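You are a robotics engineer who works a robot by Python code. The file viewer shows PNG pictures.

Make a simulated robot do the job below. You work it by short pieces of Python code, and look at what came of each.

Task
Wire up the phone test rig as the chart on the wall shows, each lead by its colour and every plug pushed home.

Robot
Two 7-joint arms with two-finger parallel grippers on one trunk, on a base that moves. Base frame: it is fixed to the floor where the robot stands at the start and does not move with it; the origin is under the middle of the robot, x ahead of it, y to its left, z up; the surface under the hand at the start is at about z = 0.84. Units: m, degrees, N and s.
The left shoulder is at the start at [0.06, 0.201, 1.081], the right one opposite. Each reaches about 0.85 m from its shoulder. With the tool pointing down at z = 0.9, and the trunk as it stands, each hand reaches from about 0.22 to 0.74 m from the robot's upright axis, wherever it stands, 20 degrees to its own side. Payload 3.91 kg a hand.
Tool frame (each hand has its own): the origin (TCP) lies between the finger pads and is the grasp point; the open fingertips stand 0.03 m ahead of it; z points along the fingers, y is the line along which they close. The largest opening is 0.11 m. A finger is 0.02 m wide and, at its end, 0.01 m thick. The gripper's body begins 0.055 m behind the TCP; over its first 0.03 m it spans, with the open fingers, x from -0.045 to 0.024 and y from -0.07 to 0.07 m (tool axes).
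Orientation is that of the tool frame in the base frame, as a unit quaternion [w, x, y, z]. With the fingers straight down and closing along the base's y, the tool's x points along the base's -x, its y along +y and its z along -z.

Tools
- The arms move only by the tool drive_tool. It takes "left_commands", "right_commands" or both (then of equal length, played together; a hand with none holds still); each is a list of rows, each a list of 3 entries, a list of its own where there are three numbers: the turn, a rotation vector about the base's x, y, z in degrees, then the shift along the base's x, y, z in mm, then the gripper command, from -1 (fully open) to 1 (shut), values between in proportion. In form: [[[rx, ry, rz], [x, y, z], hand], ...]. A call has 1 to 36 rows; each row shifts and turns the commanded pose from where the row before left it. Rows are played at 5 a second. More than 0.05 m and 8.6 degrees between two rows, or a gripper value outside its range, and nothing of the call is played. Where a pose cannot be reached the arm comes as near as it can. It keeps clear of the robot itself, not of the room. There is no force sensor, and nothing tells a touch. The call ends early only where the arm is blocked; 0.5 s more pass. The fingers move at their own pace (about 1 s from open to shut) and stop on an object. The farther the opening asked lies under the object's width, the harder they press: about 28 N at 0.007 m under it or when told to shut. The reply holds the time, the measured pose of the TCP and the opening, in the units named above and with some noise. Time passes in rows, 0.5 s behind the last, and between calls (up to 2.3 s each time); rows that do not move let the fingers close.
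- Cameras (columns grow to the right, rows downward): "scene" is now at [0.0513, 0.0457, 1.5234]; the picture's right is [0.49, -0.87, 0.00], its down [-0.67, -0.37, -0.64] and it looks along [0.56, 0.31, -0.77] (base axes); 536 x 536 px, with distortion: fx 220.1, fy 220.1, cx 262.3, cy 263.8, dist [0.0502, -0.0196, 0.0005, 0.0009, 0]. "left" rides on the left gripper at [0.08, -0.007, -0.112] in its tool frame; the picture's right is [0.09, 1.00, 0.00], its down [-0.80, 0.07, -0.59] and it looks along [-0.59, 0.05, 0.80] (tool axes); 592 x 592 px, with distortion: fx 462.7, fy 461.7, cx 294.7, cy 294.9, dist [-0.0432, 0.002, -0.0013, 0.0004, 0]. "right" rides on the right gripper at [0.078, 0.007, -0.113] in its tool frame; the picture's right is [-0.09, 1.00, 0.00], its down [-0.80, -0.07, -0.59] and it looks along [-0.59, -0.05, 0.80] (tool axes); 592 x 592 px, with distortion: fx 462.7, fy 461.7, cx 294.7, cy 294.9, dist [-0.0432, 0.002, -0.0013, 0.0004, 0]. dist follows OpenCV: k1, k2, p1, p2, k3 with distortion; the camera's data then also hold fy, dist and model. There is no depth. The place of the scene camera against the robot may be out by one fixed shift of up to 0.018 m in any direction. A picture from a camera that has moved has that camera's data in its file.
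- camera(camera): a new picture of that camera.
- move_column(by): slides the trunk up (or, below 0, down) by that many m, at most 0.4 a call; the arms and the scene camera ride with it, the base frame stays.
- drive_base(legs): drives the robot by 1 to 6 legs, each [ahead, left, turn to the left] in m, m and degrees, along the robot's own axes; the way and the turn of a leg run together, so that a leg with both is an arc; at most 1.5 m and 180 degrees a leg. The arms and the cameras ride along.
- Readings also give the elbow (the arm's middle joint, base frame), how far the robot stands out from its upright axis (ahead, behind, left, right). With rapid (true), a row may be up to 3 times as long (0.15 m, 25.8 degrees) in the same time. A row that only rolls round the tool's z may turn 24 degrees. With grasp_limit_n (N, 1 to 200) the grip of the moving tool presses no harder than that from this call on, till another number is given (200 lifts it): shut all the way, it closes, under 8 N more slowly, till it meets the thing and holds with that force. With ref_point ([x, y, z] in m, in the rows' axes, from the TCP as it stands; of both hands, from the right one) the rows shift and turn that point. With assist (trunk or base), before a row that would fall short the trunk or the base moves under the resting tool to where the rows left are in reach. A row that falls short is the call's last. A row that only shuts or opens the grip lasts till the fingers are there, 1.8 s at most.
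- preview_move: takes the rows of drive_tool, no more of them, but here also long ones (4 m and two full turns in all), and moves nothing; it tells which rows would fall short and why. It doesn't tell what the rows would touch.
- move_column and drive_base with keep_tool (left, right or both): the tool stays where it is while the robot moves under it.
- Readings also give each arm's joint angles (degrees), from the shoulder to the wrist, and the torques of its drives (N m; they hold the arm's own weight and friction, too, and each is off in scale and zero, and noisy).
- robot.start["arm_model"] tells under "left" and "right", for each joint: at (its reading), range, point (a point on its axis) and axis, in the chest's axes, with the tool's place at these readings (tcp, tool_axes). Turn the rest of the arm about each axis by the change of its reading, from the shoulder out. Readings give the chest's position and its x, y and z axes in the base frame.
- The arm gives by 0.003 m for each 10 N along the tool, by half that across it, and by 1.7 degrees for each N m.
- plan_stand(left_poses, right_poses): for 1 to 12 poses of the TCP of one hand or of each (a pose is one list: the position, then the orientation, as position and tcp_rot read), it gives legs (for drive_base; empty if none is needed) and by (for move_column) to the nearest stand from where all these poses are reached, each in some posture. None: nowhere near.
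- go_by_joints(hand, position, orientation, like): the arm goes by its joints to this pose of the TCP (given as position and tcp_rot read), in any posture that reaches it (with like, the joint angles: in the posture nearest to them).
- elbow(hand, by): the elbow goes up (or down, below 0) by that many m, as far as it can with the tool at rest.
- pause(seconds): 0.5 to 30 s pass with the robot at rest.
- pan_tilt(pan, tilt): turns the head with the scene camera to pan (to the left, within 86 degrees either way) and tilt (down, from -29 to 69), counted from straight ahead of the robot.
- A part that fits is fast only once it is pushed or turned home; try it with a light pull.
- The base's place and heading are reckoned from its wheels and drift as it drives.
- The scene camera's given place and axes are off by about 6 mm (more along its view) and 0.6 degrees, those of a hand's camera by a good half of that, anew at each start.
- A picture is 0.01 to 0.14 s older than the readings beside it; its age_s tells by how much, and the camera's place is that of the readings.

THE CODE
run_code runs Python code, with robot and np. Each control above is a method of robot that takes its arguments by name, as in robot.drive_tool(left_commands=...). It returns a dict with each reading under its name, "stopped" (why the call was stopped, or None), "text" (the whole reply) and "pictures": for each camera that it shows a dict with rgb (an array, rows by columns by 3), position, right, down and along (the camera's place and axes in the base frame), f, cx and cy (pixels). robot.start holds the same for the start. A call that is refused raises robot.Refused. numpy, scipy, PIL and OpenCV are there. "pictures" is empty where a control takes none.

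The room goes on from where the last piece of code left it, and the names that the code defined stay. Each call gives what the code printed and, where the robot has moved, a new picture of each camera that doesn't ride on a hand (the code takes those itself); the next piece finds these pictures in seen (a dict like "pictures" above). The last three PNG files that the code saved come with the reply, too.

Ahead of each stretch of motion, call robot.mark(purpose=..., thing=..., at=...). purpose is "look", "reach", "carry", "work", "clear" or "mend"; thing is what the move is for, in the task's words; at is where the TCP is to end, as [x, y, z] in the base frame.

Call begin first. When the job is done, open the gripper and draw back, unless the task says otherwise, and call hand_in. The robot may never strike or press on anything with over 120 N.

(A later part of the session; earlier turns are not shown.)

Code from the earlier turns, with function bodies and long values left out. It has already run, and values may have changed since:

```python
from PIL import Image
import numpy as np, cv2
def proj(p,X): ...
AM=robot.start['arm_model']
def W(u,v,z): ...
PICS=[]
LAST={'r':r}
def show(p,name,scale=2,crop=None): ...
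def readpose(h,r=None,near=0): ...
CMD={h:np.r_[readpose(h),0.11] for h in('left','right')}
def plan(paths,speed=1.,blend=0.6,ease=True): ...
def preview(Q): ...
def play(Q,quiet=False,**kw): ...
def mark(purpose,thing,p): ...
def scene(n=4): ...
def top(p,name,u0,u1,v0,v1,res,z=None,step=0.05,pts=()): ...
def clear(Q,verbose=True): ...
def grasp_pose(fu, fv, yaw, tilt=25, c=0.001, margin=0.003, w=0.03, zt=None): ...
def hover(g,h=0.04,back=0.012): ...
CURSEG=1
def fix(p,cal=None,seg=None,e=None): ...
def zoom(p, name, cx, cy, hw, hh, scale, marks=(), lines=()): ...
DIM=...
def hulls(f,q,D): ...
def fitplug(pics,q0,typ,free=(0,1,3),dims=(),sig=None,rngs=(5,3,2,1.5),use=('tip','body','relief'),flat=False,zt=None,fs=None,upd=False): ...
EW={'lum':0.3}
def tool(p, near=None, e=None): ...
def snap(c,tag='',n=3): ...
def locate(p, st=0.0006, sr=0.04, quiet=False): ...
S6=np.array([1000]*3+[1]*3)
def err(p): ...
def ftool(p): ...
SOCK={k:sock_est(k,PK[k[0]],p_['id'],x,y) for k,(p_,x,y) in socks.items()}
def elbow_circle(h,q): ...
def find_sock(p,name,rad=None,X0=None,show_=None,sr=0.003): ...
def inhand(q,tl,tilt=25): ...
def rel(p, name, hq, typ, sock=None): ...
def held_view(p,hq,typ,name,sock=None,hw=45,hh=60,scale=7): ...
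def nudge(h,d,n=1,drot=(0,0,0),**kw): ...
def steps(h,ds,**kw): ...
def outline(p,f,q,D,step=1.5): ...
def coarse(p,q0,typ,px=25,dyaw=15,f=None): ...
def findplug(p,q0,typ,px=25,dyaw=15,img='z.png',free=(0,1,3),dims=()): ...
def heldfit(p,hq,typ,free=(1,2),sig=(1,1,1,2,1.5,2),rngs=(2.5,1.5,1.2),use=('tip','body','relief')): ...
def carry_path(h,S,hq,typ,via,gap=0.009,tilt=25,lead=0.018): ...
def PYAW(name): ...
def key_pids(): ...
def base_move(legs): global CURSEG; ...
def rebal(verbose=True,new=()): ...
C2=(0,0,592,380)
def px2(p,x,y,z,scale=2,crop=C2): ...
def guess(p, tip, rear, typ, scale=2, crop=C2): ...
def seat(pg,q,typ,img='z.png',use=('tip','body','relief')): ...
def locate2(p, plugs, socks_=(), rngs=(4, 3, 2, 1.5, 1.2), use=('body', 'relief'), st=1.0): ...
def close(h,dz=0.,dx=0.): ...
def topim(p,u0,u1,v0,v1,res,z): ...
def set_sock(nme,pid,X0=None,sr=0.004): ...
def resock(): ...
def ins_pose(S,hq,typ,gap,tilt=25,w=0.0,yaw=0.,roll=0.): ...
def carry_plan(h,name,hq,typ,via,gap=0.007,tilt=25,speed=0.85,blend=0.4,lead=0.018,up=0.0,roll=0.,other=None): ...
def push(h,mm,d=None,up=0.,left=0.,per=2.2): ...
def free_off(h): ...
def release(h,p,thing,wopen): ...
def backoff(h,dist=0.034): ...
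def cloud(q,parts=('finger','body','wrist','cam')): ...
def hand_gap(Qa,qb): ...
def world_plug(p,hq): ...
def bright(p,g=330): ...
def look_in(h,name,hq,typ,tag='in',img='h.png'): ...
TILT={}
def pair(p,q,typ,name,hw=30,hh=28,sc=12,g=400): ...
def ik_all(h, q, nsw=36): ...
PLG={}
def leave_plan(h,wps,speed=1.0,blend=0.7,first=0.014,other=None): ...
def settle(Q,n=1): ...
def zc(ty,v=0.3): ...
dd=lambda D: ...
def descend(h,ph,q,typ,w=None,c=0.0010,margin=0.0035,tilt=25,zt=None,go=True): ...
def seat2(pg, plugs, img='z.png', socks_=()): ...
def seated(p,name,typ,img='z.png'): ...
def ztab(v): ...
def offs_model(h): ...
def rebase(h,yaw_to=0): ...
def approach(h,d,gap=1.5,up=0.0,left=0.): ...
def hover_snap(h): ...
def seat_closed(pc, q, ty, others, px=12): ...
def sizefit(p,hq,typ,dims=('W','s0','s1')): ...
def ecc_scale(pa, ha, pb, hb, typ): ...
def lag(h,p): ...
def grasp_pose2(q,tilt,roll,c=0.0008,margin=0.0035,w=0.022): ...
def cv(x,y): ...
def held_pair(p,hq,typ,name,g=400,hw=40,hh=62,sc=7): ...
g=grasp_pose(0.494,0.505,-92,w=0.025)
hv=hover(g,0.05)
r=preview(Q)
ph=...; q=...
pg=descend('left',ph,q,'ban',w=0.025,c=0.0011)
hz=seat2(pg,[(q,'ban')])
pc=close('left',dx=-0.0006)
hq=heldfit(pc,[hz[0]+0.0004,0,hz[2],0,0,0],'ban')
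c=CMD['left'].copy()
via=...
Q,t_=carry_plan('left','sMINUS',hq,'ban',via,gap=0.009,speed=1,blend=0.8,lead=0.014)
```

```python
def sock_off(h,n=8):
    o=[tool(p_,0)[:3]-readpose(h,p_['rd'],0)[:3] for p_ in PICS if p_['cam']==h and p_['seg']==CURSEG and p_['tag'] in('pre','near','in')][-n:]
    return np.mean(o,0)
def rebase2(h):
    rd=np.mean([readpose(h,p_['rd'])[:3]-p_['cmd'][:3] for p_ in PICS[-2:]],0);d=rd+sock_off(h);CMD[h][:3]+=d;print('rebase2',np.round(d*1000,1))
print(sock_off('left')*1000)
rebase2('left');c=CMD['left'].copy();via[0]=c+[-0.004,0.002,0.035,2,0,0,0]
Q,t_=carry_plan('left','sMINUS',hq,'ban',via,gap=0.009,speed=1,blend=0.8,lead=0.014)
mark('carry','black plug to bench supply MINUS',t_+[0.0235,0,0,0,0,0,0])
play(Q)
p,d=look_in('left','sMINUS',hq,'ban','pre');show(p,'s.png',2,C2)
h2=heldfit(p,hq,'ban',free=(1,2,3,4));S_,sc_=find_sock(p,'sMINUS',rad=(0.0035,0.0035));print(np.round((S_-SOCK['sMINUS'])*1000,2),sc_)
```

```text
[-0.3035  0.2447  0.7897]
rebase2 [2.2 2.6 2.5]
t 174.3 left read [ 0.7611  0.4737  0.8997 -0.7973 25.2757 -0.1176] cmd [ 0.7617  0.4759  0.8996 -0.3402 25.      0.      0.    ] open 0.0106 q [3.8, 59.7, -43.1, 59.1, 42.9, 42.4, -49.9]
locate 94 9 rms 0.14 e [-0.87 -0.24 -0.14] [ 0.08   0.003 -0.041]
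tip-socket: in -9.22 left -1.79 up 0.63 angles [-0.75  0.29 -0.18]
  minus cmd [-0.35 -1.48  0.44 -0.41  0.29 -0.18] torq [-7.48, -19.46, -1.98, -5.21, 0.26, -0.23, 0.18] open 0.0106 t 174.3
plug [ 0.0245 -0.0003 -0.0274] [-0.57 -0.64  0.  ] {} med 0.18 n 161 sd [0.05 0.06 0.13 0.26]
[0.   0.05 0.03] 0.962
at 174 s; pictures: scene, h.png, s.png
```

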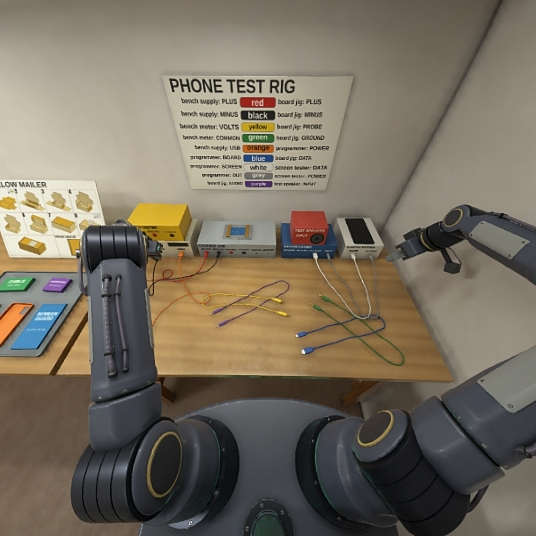

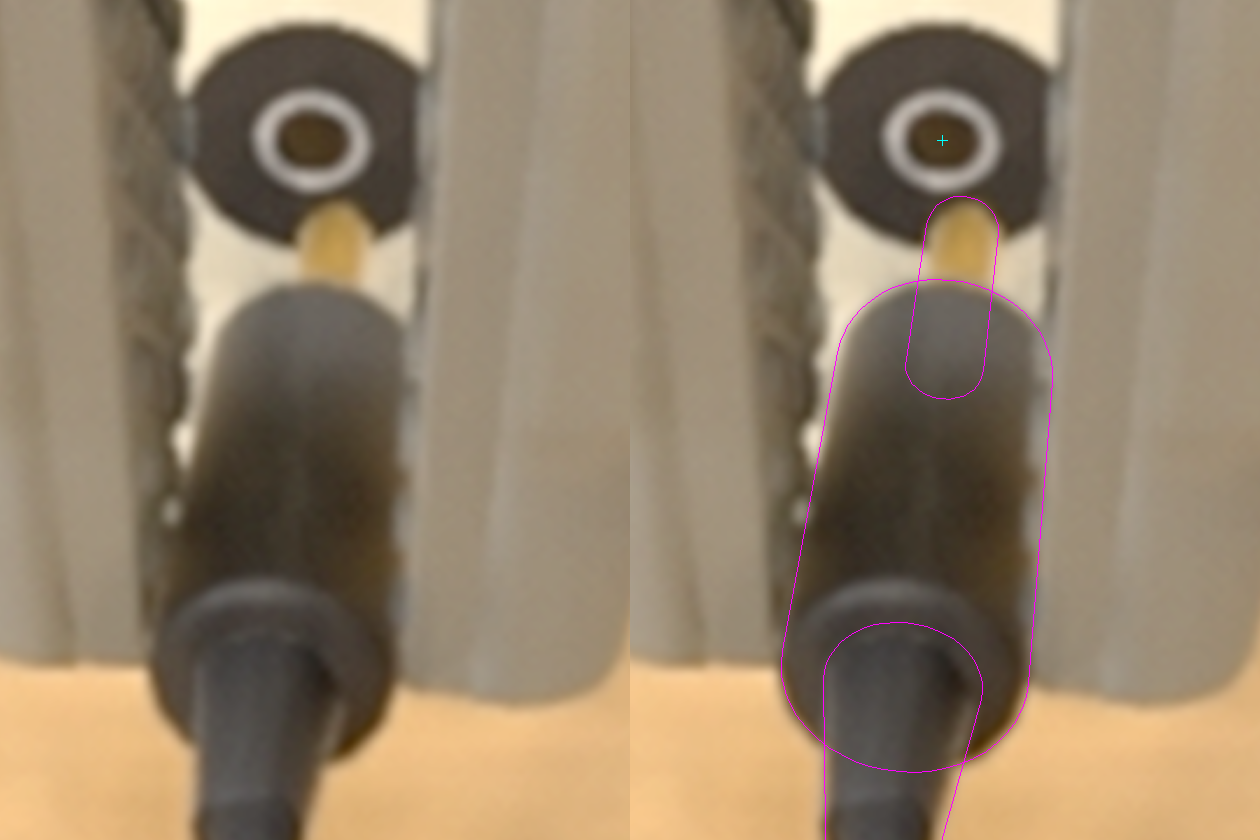

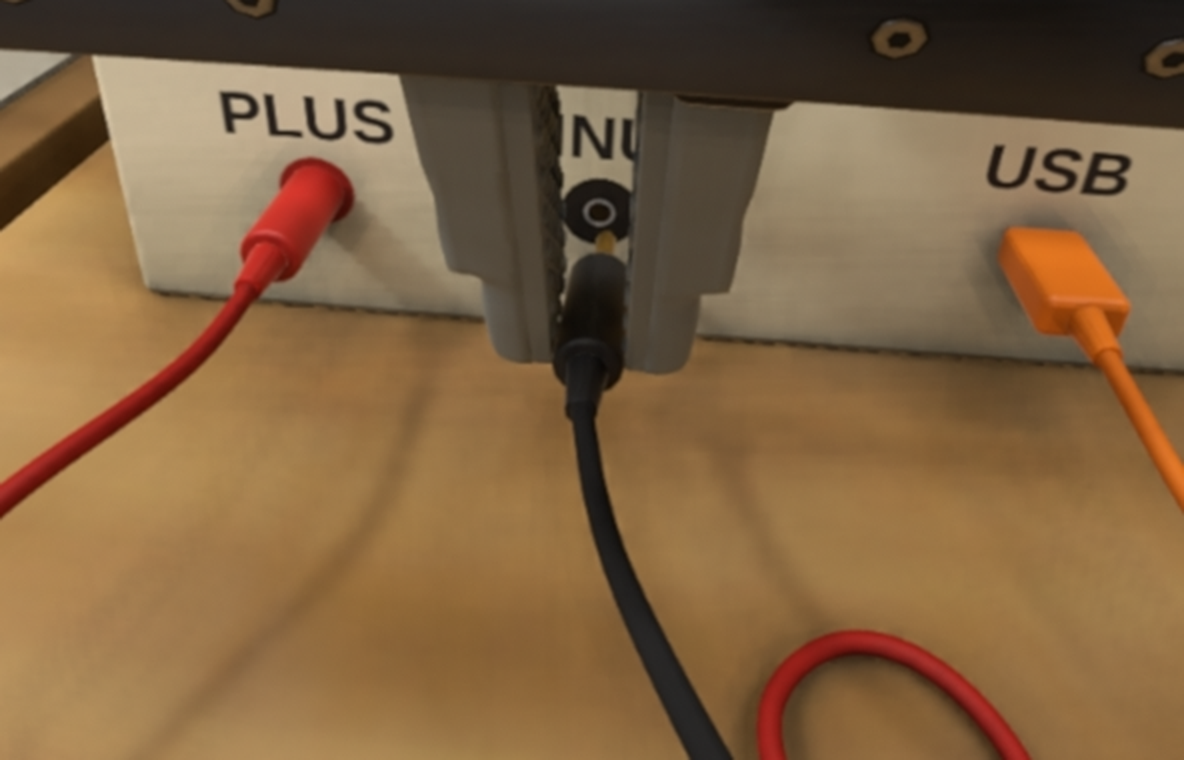

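```python
hq=np.array([0.0245,-0.0003,-0.0274,-0.3,0,0]);d=rel(p,'sMINUS',hq,'ban')
approach('left',d*[1,0.8,1],gap=2.0)
p,d=look_in('left','sMINUS',hq,'ban','near')
```

```text
tip-socket: in -9.22 left -1.96 up 0.41 angles [-0.75  0.29 -0.18]
locate 95 10 rms 0.53 e [-0.53  1.2   0.89] [ 0.026  0.003 -0.002]
tip-socket: in -2.12 left 0.19 up -0.79 angles [-0.68  0.27 -0.15]
  minus cmd [-0.47 -0.95 -0.35 -0.34  0.27 -0.15] torq [-7.16, -19.58, -1.87, -5.34, 0.32, -0.35, 0.15] open 0.0106 t 175.2
at 175 s; pictures: scene, h.png
```

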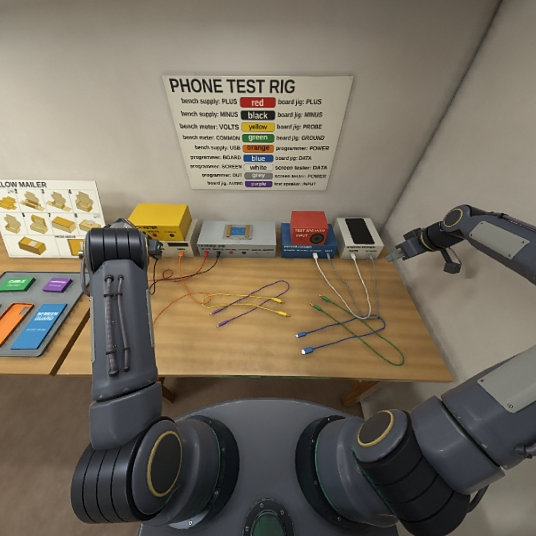

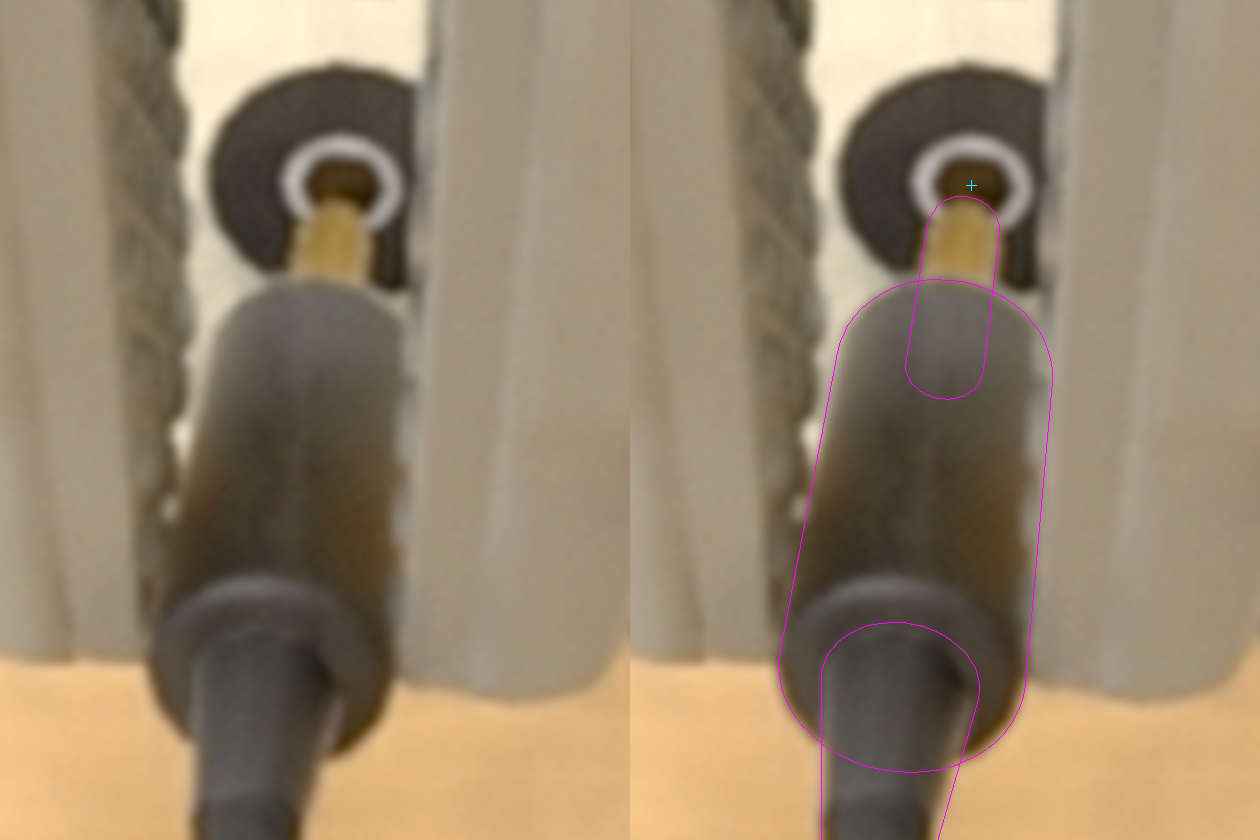

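```python
def insert(h,name,hq,typ,d,first=None,over=6.0,up=0.):
    l=DIM[typ]['l'];first=first or (-d[0]+2.5+min(4.5,l*0.4))
    push(h,first,d,up=up);p,d=look_in(h,name,hq,typ,'in',img='z.png');lg=lag(h,p);print('lag',lg)
    if d[0]>1.6 and lg<4.3:
        push(h,l-d[0]+over-lg,per=2.8);p,d=look_in(h,name,hq,typ,'home');print('lag',lag(h,p))
    return p,d
p,d=insert('left','sMINUS',hq,'ban',d)
```

```text
locate 96 12 rms 0.20 e [-0.54  1.62  1.13] [ 0.03   0.007 -0.006]
tip-socket: in 5.77 left -0.00 up 1.07 angles [-0.73  0.18 -0.2 ]
  minus cmd [-1.65 -0.9   0.79 -0.39  0.18 -0.2 ] torq [-6.74, -19.04, -1.7, -6.02, 0.45, -0.64, 0.19] open 0.0106 t 176.7
lag 1.185766750905759
locate 97 13 rms 0.53 e [0.98 1.29 1.66] [ 0.014  0.006 -0.02 ]
tip-socket: in 12.60 left -0.24 up 0.79 angles [-0.72 -1.01 -0.32]
  minus cmd [-7.79 -1.09  1.31 -0.38 -1.01 -0.32] torq [-10.23, -21.29, -0.92, -10.03, 1.56, -3.02, 0.2] open 0.0106 t 178.1
lag 7.321747555974145
at 178 s; pictures: scene, z.png, h.png
```

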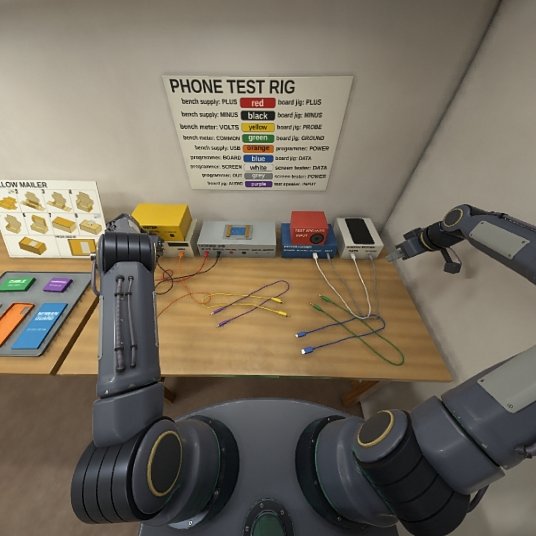

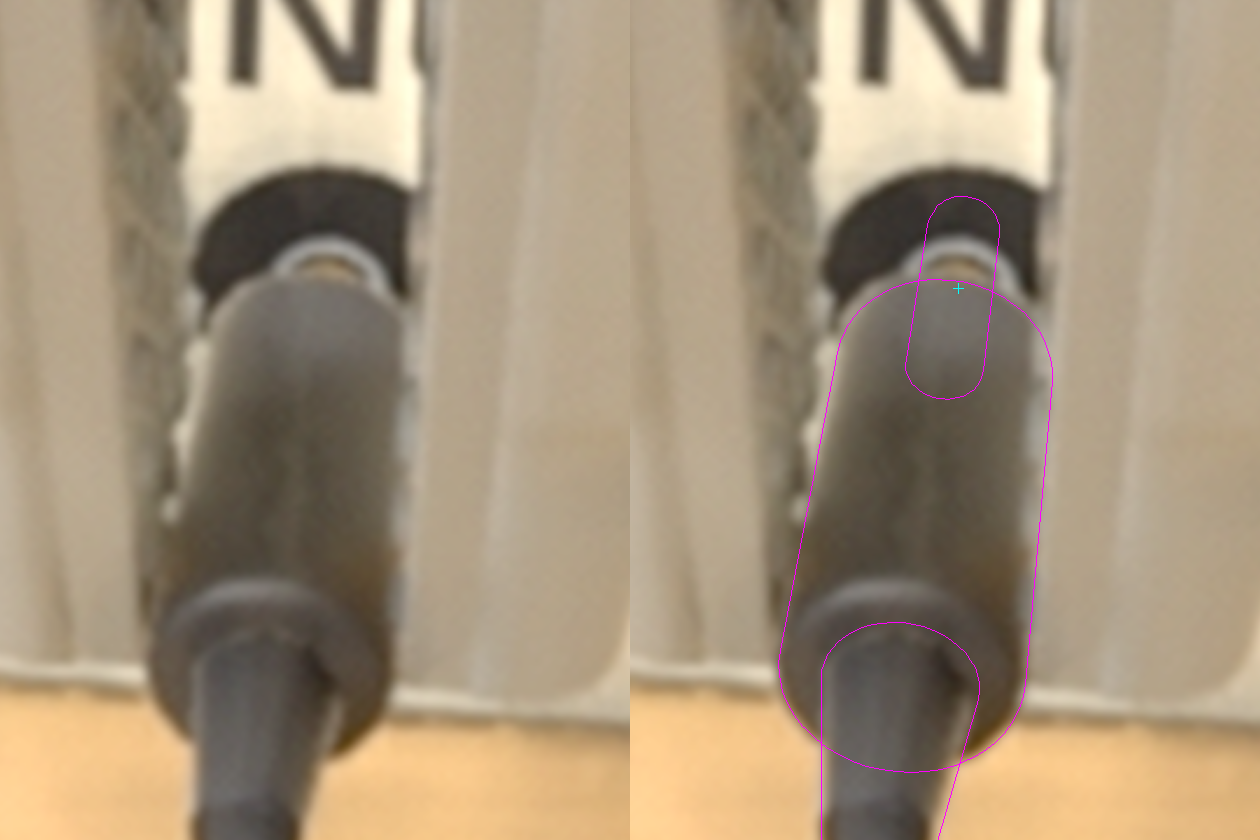

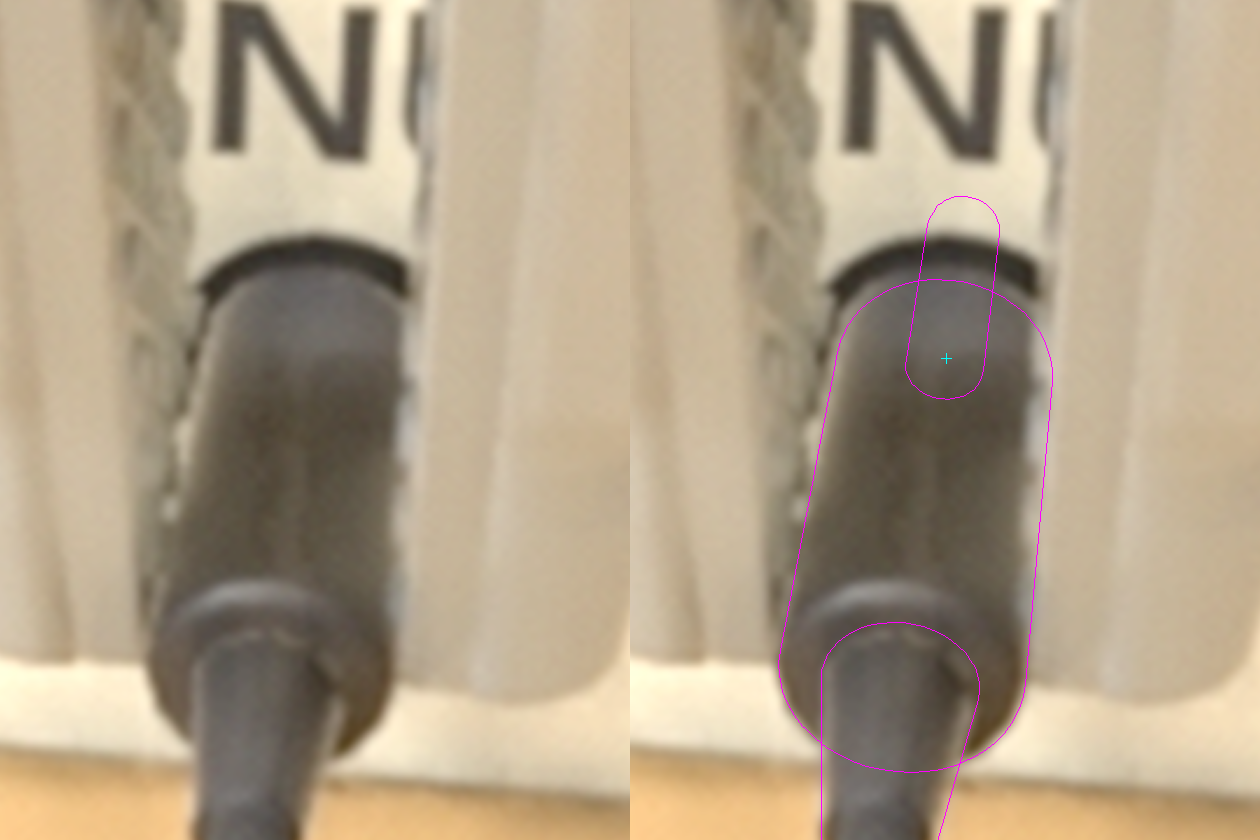

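```python
for p_ in PICS[-40:]:
    if p_['cam']=='left' and p_['tag'] in('home','in'): print(p_['id'],p_['tag'],np.round(tool(p_,0),4),p_['rd']['left_opening'],p_['rd']['left_joint torques'][5])
seated(p,'sMINUS','ban')
```

```text
62 in [ 0.7781  0.3855  0.9026 -0.4931 24.0141 -0.0527] 0.0146 -1.43
63 in [ 0.7834  0.3859  0.9031 -0.5669 23.1315 -0.1689] 0.0146 -3.02
69 in [ 0.777   0.5356  0.9    -0.4083 24.4731 -0.0057] 0.0104 -0.83
70 in [ 0.7847  0.5354  0.9001 -0.2972 23.9996  0.0388] 0.0104 -1.63
71 in [ 0.7854  0.5354  0.9001 -0.3737 23.8405  0.04  ] 0.0104 -2.4
72 in [ 0.7859  0.5357  0.8999 -0.6047 23.4546 -0.2336] 0.0104 -3.6
78 in [ 0.7771  0.284   0.9003 -0.2229 24.4175 -0.0702] 0.0105 -0.87
79 in [ 0.7843  0.2839  0.9003 -0.1999 23.5266 -0.022 ] 0.0105 -3.26
80 in [ 0.7846  0.2839  0.9006 -0.2602 22.8716 -0.0606] 0.0105 -4.48
88 in [ 0.7814  0.234   0.8993 -0.461   9.5782 -0.0238] 0.0108 -1.0
89 home [ 0.7917  0.2341  0.8997 -0.4978  8.9884 -0.1165] 0.0108 -3.08
96 in [ 0.7764  0.4764  0.9008 -0.7329 25.178  -0.1998] 0.0106 -0.64
97 home [ 0.7838  0.4762  0.9013 -0.7203 23.9916 -0.3193] 0.0106 -3.02
plug [0.8116 0.4754 0.8724] [-1.79  6.04  0.  ] {} med 0.18 n 142 sd [0.32 0.12 1.03]
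sMINUS face - panel 1.89 mm yaw -1.8 pitch 6.0
at 178 s; pictures: z.png
```

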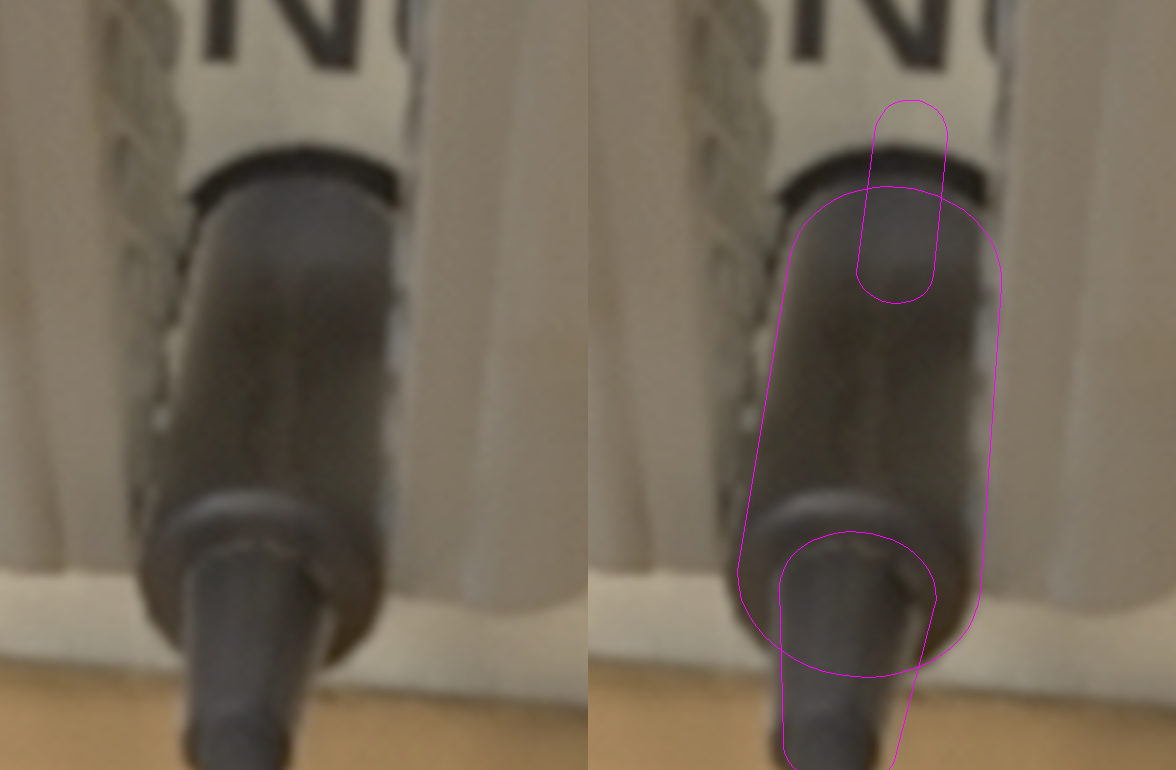

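```python
ims=[]
for pid,nm in((70,'sPLUS'),(72,'sPLUS'),(79,'jPLUS'),(97,'sMINUS')):
    p_=PICS[pid];q0=np.r_[SOCK[nm],PYAW(nm),0,0];f_=fix(p_);c=proj(f_,W(*SOCK[nm]))[0];H,_=hulls(f_,q0,DIM['ban'])
    ims.append(np.array(zoom(bright(p_,330),None,c[0],c[1]+18,26,55,7,lines=[np.r_[h[0],h[0][:1]] for k,h in H.items() if k!='tip'],marks=[c])[1]))
Image.fromarray(np.hstack(ims)).save('z.png')
for pid in(91,92,93,94,95,96,97): print(pid,PICS[pid]['tag'],np.round(tool(PICS[pid]),4))
```

```text
91 hover [  0.4924   0.5398   0.9208 -91.7954  24.6761  -0.1202]
92 atgrasp [  0.4873   0.5328   0.8733 -90.0886  25.2778   0.1429]
93 closed [  0.4876   0.5343   0.8745 -90.0066  25.3436   0.2178]
94 pre [ 0.7613  0.4744  0.9    -0.7499 25.2863 -0.1761]
95 near [ 0.7684  0.4765  0.8988 -0.6811 25.2738 -0.1478]
96 in [ 0.7764  0.4764  0.9008 -0.7329 25.178  -0.1998]
97 home [ 0.7838  0.4762  0.9013 -0.7203 23.9916 -0.3193]
at 178 s; pictures: z.png
```

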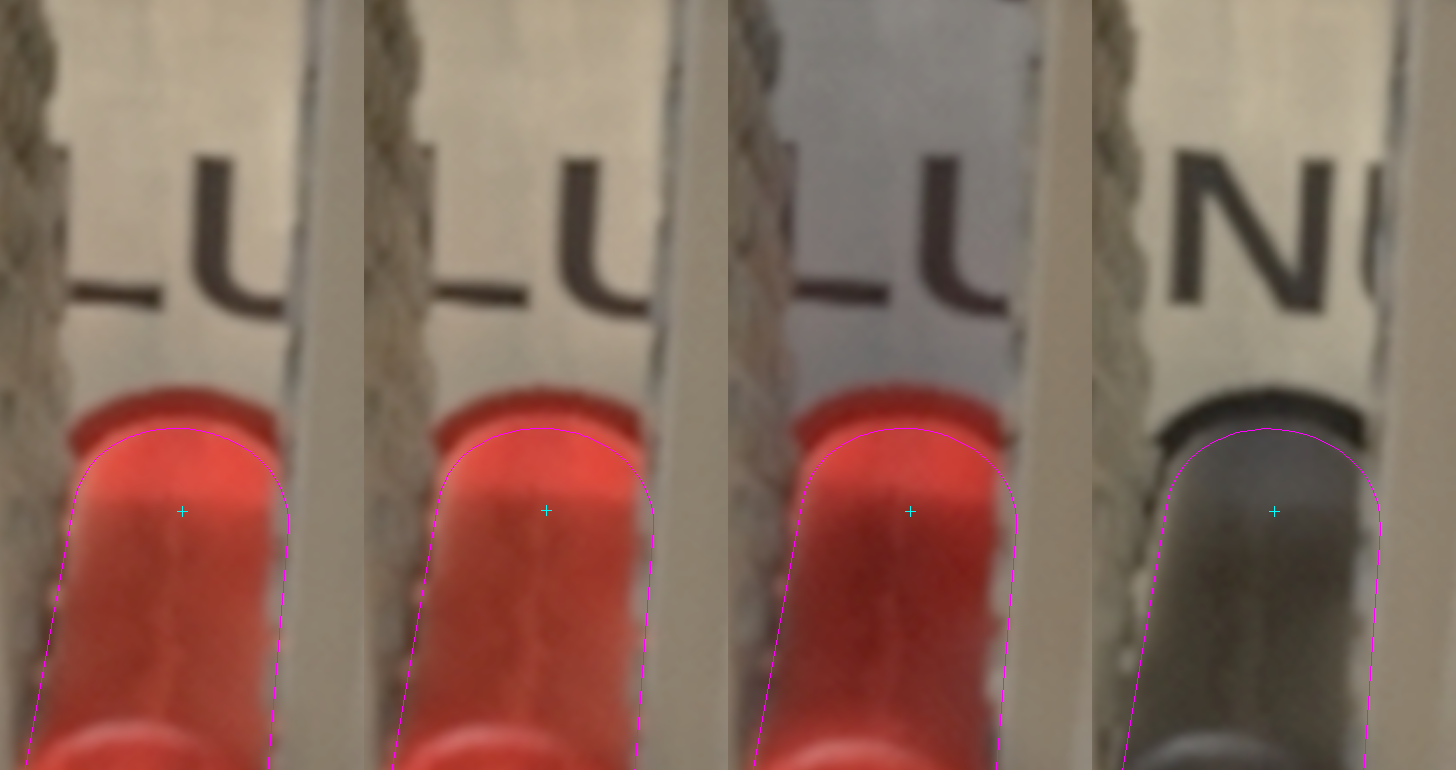

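```python
release('left',p,'black plug in bench supply MINUS',0.026)
mid=np.array([0.66,0.40,0.975,50,25,0,0.026])
g=grasp_pose(0.452,0.408,178,w=0.026)
Q=leave_plan('left',[np.array([0.73,0.455,0.965,14,25,0,0.026]),mid],speed=1,blend=0.7);clear(Q['left']);r=preview(Q)
if 'every row' in r['text']:
    mark('reach','orange lead, small plug',g);play(Q)
    p=snap('left','mid',5);locate(p);show(p,'h.png',2,C2);seated(p,'sMINUS','ban')
    ps=scene(4);top(ps,'t.png',0.33,0.84,-0.25,0.8,0.001)
```

```text
clearance [(('finger', 'met'), np.float64(10.5)), (('finger', 'sup'), np.float64(10.7)), (('body', 'met'), np.float64(14.4)), (('wrist', 'met'), np.float64(29.9))]
10 rows: every row is in reach
t 181.8 left read [ 0.6602  0.3993  0.975  49.706  25.1226  0.1526] cmd [ 0.66   0.4    0.975 50.    25.     0.     0.026] open 0.0255 q [-35.3, 60.6, -76.8, 90.0, 41.0, 39.1, 8.8]
locate 98 10 rms 0.08 e [ 0.29 -0.95  1.16] [ 0.008 -0.022 -0.008]
plug [0.8126 0.4754 0.8724] [-0.99  0.86  0.  ] {} med 0.21 n 39 sd [0.31 1.89 2.09]
sMINUS face - panel 2.97 mm yaw -1.0 pitch 0.9
at 182 s; pictures: scene, h.png, z.png, t.png
```

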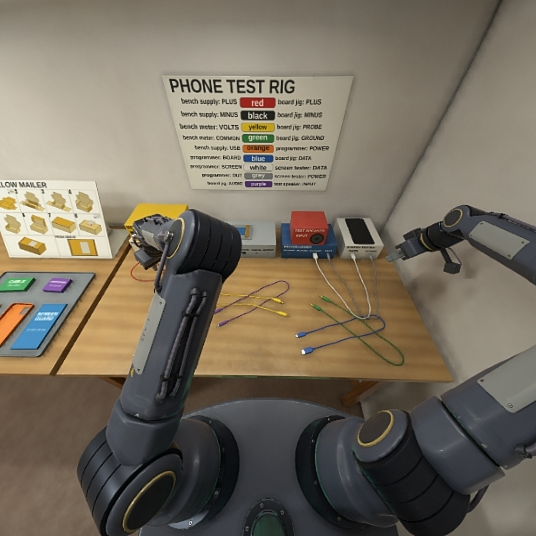

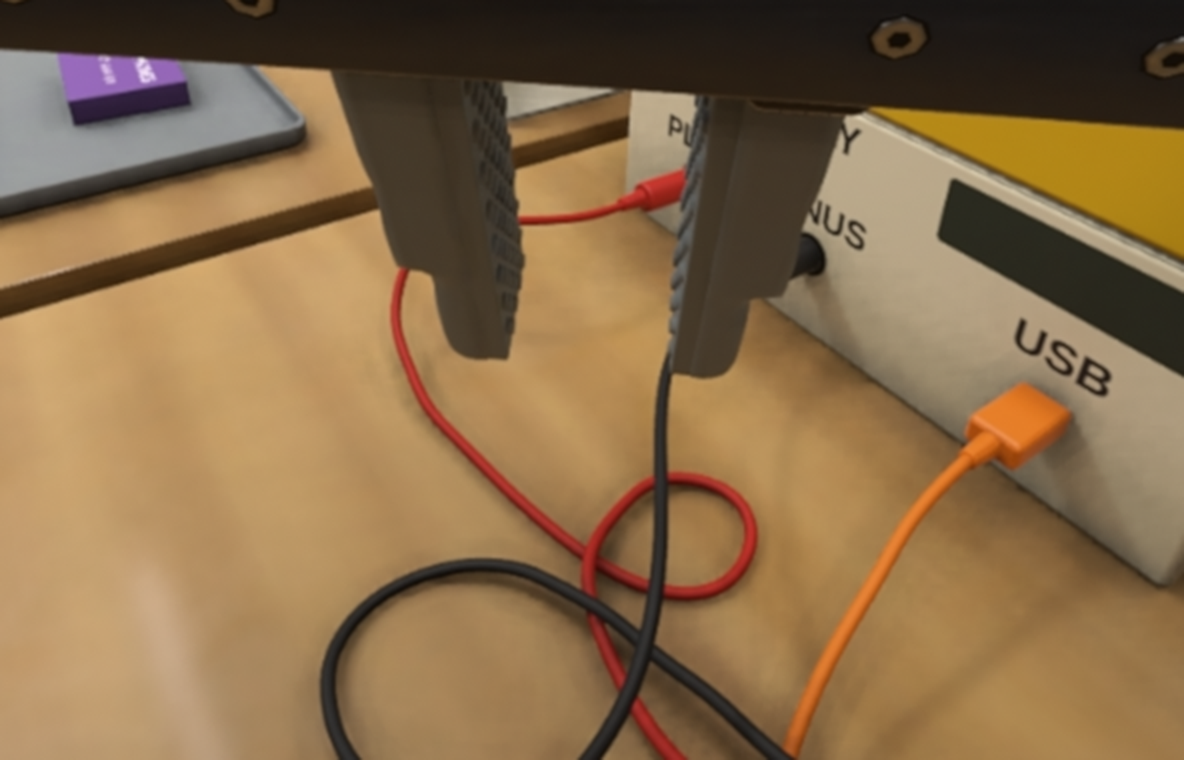

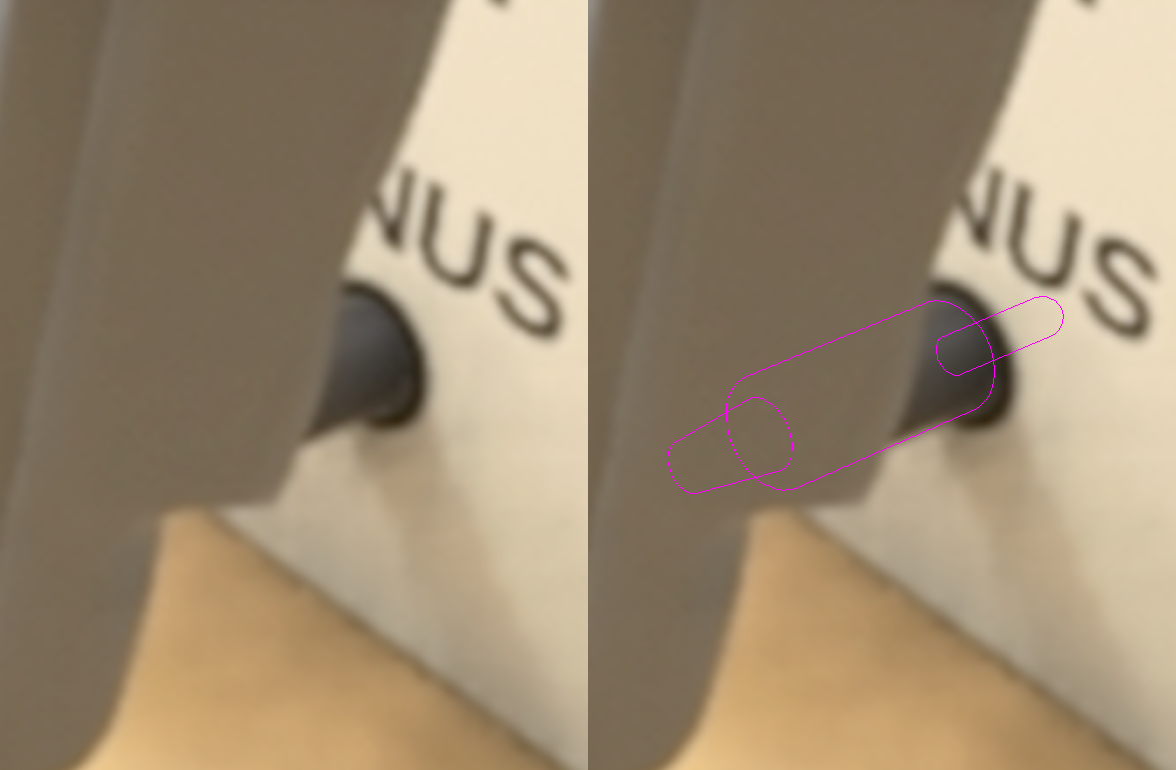

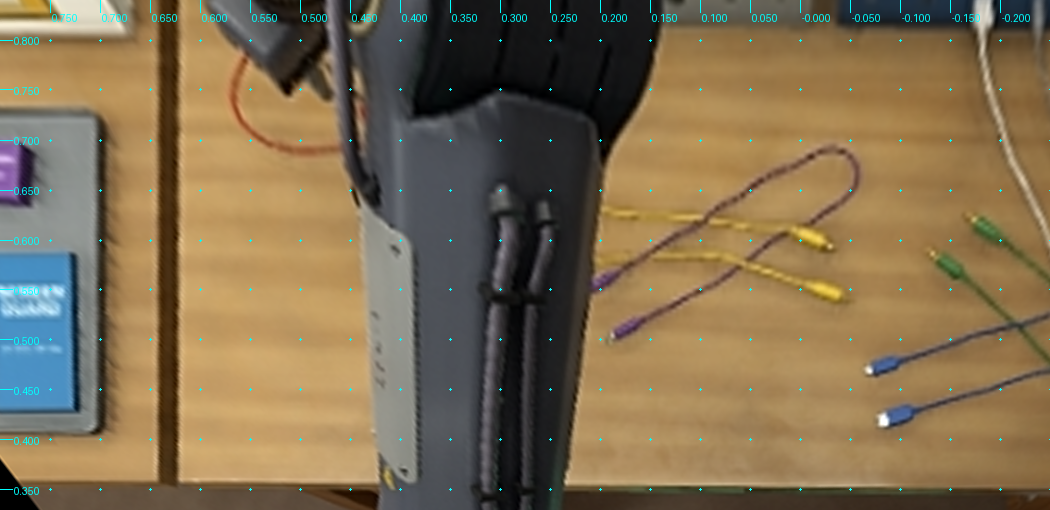

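```python
print(np.array(AM['left']['range']))
p91=PICS[91]
a=px2(p91,637,213,0.8443);b=px2(p91,668,216,0.8443);c=px2(p91,530,207,0.843);print(a,b,c)
for yaw in(-182,178):
    g=grasp_pose(0.452,0.408,yaw,w=0.026);print(yaw,ik_all('left',g))
hqC=np.array([0.025,0,-0.028,0,0,0]);t_=ins_pose(SOCK['pPOWER'],hqC,'C',-0.008);print(t_,elbow_circle('left',t_),ik_all('left',t_))
print(LAST['r']['text'])
```

```text
[[-129.  129.]
 [ -84.  118.]
 [-147.  147.]
 [   2.  152.]
 [-164.  164.]
 [-115.  115.]
 [-172.  172.]]
[0.4824 0.4119 0.8443] [0.4728 0.4126 0.8443] [0.5156 0.4101 0.843 ]
-182 [(-45, [-22, 68, -74, 96, 35, 68, 126], True), (-30, [-17, 58, -61, 96, 21, 62, 137], True), (-15, [-10, 50, -46, 96, 5, 59, 150], True), (0, [2, 43, -28, 96, -11, 60, 164], True), (15, [18, 40, -6, 96, -27, 64, 176], False), (30, [34, 41, 17, 96, -40, 70, -174], False), (45, [47, 46, 38, 96, -52, 79, -165], True), (60, [57, 54, 55, 96, -63, 88, -159], True), (75, [63, 63, 68, 96, -72, 99, -155], True)]
178 [(-45, [-22, 68, -74, 96, 35, 68, 126], True), (-30, [-17, 58, -61, 96, 21, 62, 137], True), (-15, [-10, 50, -46, 96, 5, 59, 150], True), (0, [2, 43, -28, 96, -11, 60, 164], True), (15, [18, 40, -6, 96, -27, 64, 176], False), (30, [34, 41, 17, 96, -40, 70, -174], False), (45, [47, 46, 38, 96, -52, 79, -165], True), (60, [57, 54, 55, 96, -63, 88, -159], True), (75, [63, 63, 68, 96, -72, 99, -155], True)]
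[ 0.7839 -0.0589  0.9     0.     25.      0.      0.    ] (np.float64(0.6147971214947574), array([0.4406, 0.0838, 1.0835]), np.float64(0.1054097581065102), np.float64(-0.00832470764091893)) [(-45, [-44, 91, -61, 38, 39, 53, 18], True), (-30, [-41, 87, -47, 38, 21, 50, 24], True), (-15, [-38, 84, -32, 38, 3, 49, 30], True), (0, [-34, 82, -18, 38, -16, 50, 37], True), (15, [-29, 81, -3, 38, -34, 52, 43], True), (30, [-24, 81, 12, 38, -50, 55, 48], True), (45, [-20, 83, 27, 38, -66, 59, 51], True), (60, [-16, 86, 42, 38, -81, 64, 52], True), (75, [-13, 89, 56, 38, -95, 69, 53], True)]
t: 181.8
left_position: [0.4582, 0.6207, 0.975]
left_tcp_rot: [0.175, -0.574, 0.789, 0.129]
left_opening: 0.0255
left_joint angles: [-35.3, 60.6, -76.8, 90.0, 41.0, 39.1, 8.8]
left_joint torques: [-6.75, -13.65, -4.28, -4.07, 0.14, -0.53, 0.07]
left_elbow: [0.3203, 0.2803, 1.2951]
right_position: [0.7522, -0.102, 1.0203]
right_tcp_rot: [0.2, -0.393, 0.893, 0.086]
right_opening: 0.0255
right_joint angles: [49.1, 32.4, 36.3, 79.0, -23.9, 50.6, -38.4]
right_joint torques: [-4.91, -15.3, 4.57, -5.96, 0.15, -0.11, 0.11]
right_elbow: [0.4088, -0.2534, 1.303]
left joints allow a turn about the tool's z of: [240.0, -180.0]
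trunk travel left (down, up): [-0.525, 0.065]
robot x, y, heading: [0.0773, 0.0752, 23.2]
stands out: [0.604, 0.287, 0.392, 0.511]
chest position: [0.0794, 0.0743, 1.0829]
chest axes: [[0.9221, 0.3871, -0.0012], [-0.3871, 0.9221, 0.0004], [0.0012, 0.0, 1.0]]
head pan, tilt: [0.0, 48.1]
at 182 s; pictures: none, as the robot has not moved
```

```python
g=grasp_pose(0.447,0.414,-183,w=0.026);hv=hover(g,0.05)
Q=plan({'left':[np.array([0.56,0.40,0.99,-50,22,0,0.026]),np.array([0.50,0.41,0.965,-150,24,0,0.026]),hv]},speed=1.05,blend=1.2);clear(Q['left']);r=preview(Q)
Q2={'left':np.vstack([Q['left'],g])};r=preview(Q2)
```

```text
clearance [(('finger', 'table'), np.float64(51.0)), (('body', 'met'), np.float64(96.5)), (('finger', 'met'), np.float64(115.9)), (('cam', 'table'), np.float64(119.9))]
30 rows: every row is in reach
31 rows: every row is in reach
at 182 s; pictures: scene
```

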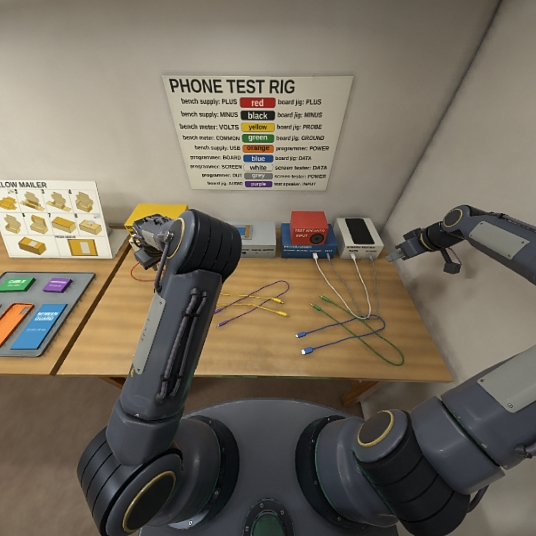

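```python
mark('reach','orange lead, small plug',g)
play(Q);ph=hover_snap('left');show(ph,'h.png',2,C2)
EW.update(ch=0.9,rgb=0.25)
q=findplug(ph,np.array([0.447,0.414,zc('C',0.4),-183,0,0]),'C',px=35,dyaw=15)
ps=scene(4);top(ps,'t.png',0.33,0.84,-0.25,0.8,0.001)
```

```text
t 188.8 left read [   0.4845    0.4127    0.9213 -183.1317   25.336     0.1545] cmd [   0.4837    0.4121    0.9228 -183.       25.        0.        0.026 ] open 0.0255 q [41.2, 38.9, 31.2, 93.7, -44.1, 80.8, -172.5]
locate: no features
tool [   0.4805    0.4134    0.9206 -183.0774   25.1066    0.1017] minus cmd [-3.18  1.28 -2.22 -0.08  0.11  0.1 ] open 0.0255
coarse [   0.4476    0.414     0.844  -181.        0.        0.    ] 4.19
plug [0.4475 0.4139 0.844 ] [-180.46    0.      0.  ] {} med 0.37 n 181 sd [0.09 0.06 0.2 ]
at 189 s; pictures: scene, h.png, z.png, t.png
```

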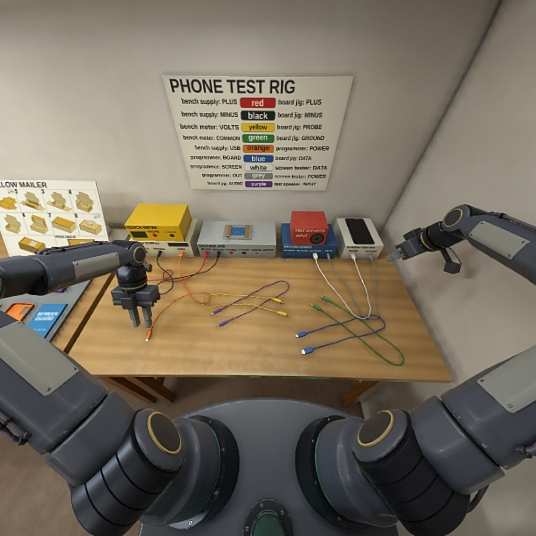

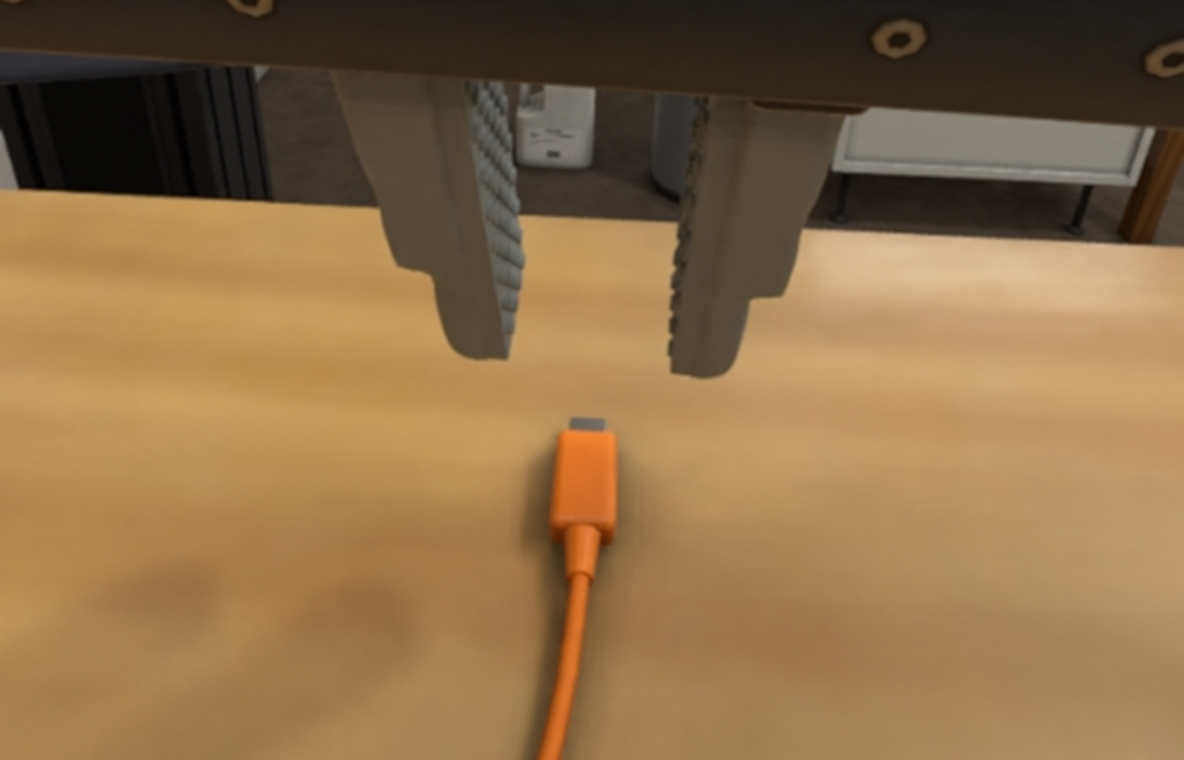

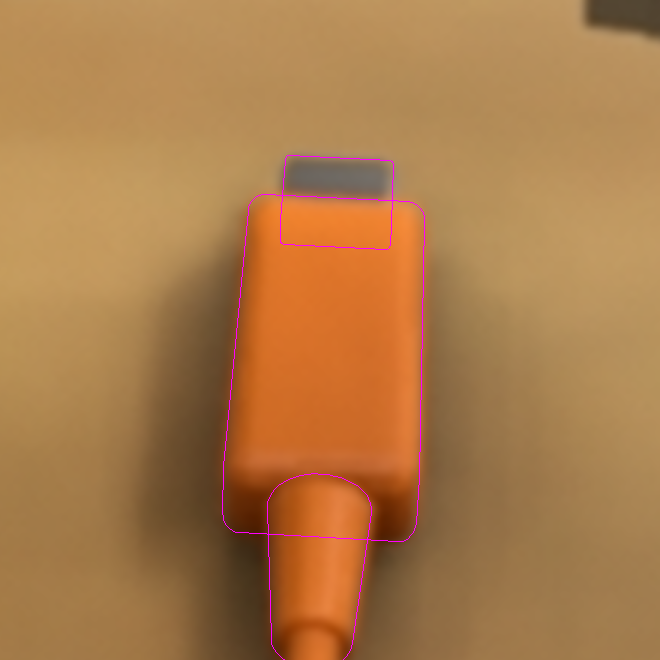

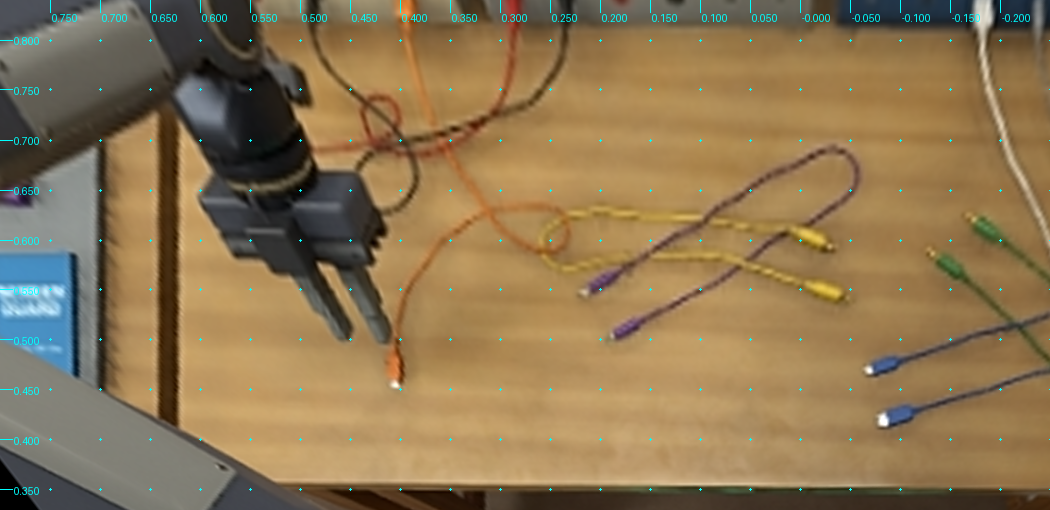

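```python
def hover_snap(h):
    p=snap(h,'hover');p['tilt']=TILT.get(h,25);n=locate(p,st=0.001,quiet=True)
    if n<4:
        p['e']=np.zeros(6);p['e'][2]=0.65*(readpose(h,p['rd'])[2]+0.0004-tool(p)[2])
    err(p);return p
ph['e']=np.zeros(6);ph['e'][2]=0.65*(readpose('left',ph['rd'])[2]+0.0004-tool(ph)[2]);err(ph)
q=findplug(ph,q,'C',px=6,dyaw=3,img=None);h2=fitplug([ph],q,'C',free=(0,1,2,3),rngs=(2,1.5,1.2))
c0=CMD['left'].copy();Qd=descend('left',ph,q,'C',w=0.026,c=0.0009,go=False);r=preview(Qd);CMD['left']=c0
if 'every row' in r['text']:
    pg=descend('left',ph,q,'C',w=0.026,c=0.0009)
    hz=seat2(pg,[(q,'C')]);show(pg,'h.png',2,C2)
```

```text
tool [   0.4805    0.4134    0.9211 -183.0774   25.1066    0.1017] minus cmd [-3.18  1.28 -1.67 -0.08  0.11  0.1 ] open 0.0255
coarse [   0.4475    0.4139    0.844  -180.465     0.        0.    ] 4.24
plug [0.447  0.4139 0.844 ] [-180.49    0.      0.  ] {} med 0.37 n 179 sd [0.09 0.06 0.21]
plug [0.4487 0.4139 0.8458] [-180.3    0.     0. ] {} med 0.34 n 183 sd [0.53 0.06 0.56 0.2 ]
clearance [(('finger', 'table'), np.float64(1.1)), (('cam', 'table'), np.float64(70.0)), (('body', 'table'), np.float64(72.2)), (('wrist', 'table'), np.float64(96.6))]
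5 rows: every row is in reach
clearance [(('finger', 'table'), np.float64(1.1)), (('cam', 'table'), np.float64(70.0)), (('body', 'table'), np.float64(72.2)), (('wrist', 'table'), np.float64(96.6))]
locate: no features
tool [   0.4722    0.4137    0.8735 -180.6196   25.0336    0.1188] minus cmd [-0.11  0.01  0.55 -0.13  0.03  0.12] open 0.0255
read-cmd [ 4.35 -1.49 -1.42 -0.26 -0.04  0.17] q [42.3, 43.6, 28.5, 95.2, -46.6, 74.6, -169.0] torq [-4.86, -16.36, 3.33, -2.57, 0.17, 0.41, 0.09]
shift [ 0.67 -0.05  0.5 ]
tool [   0.4735    0.4133    0.874  -180.6196   25.0336    0.1188] minus cmd [ 1.24 -0.37  1.05 -0.13  0.03  0.12] open 0.0255
inhand [ 0.0265 -0.0004 -0.03    0.1278 -0.0339 -0.1187] tip clearance 1.9 margin 4.7
at 190 s; pictures: scene, z.png, h.png
```

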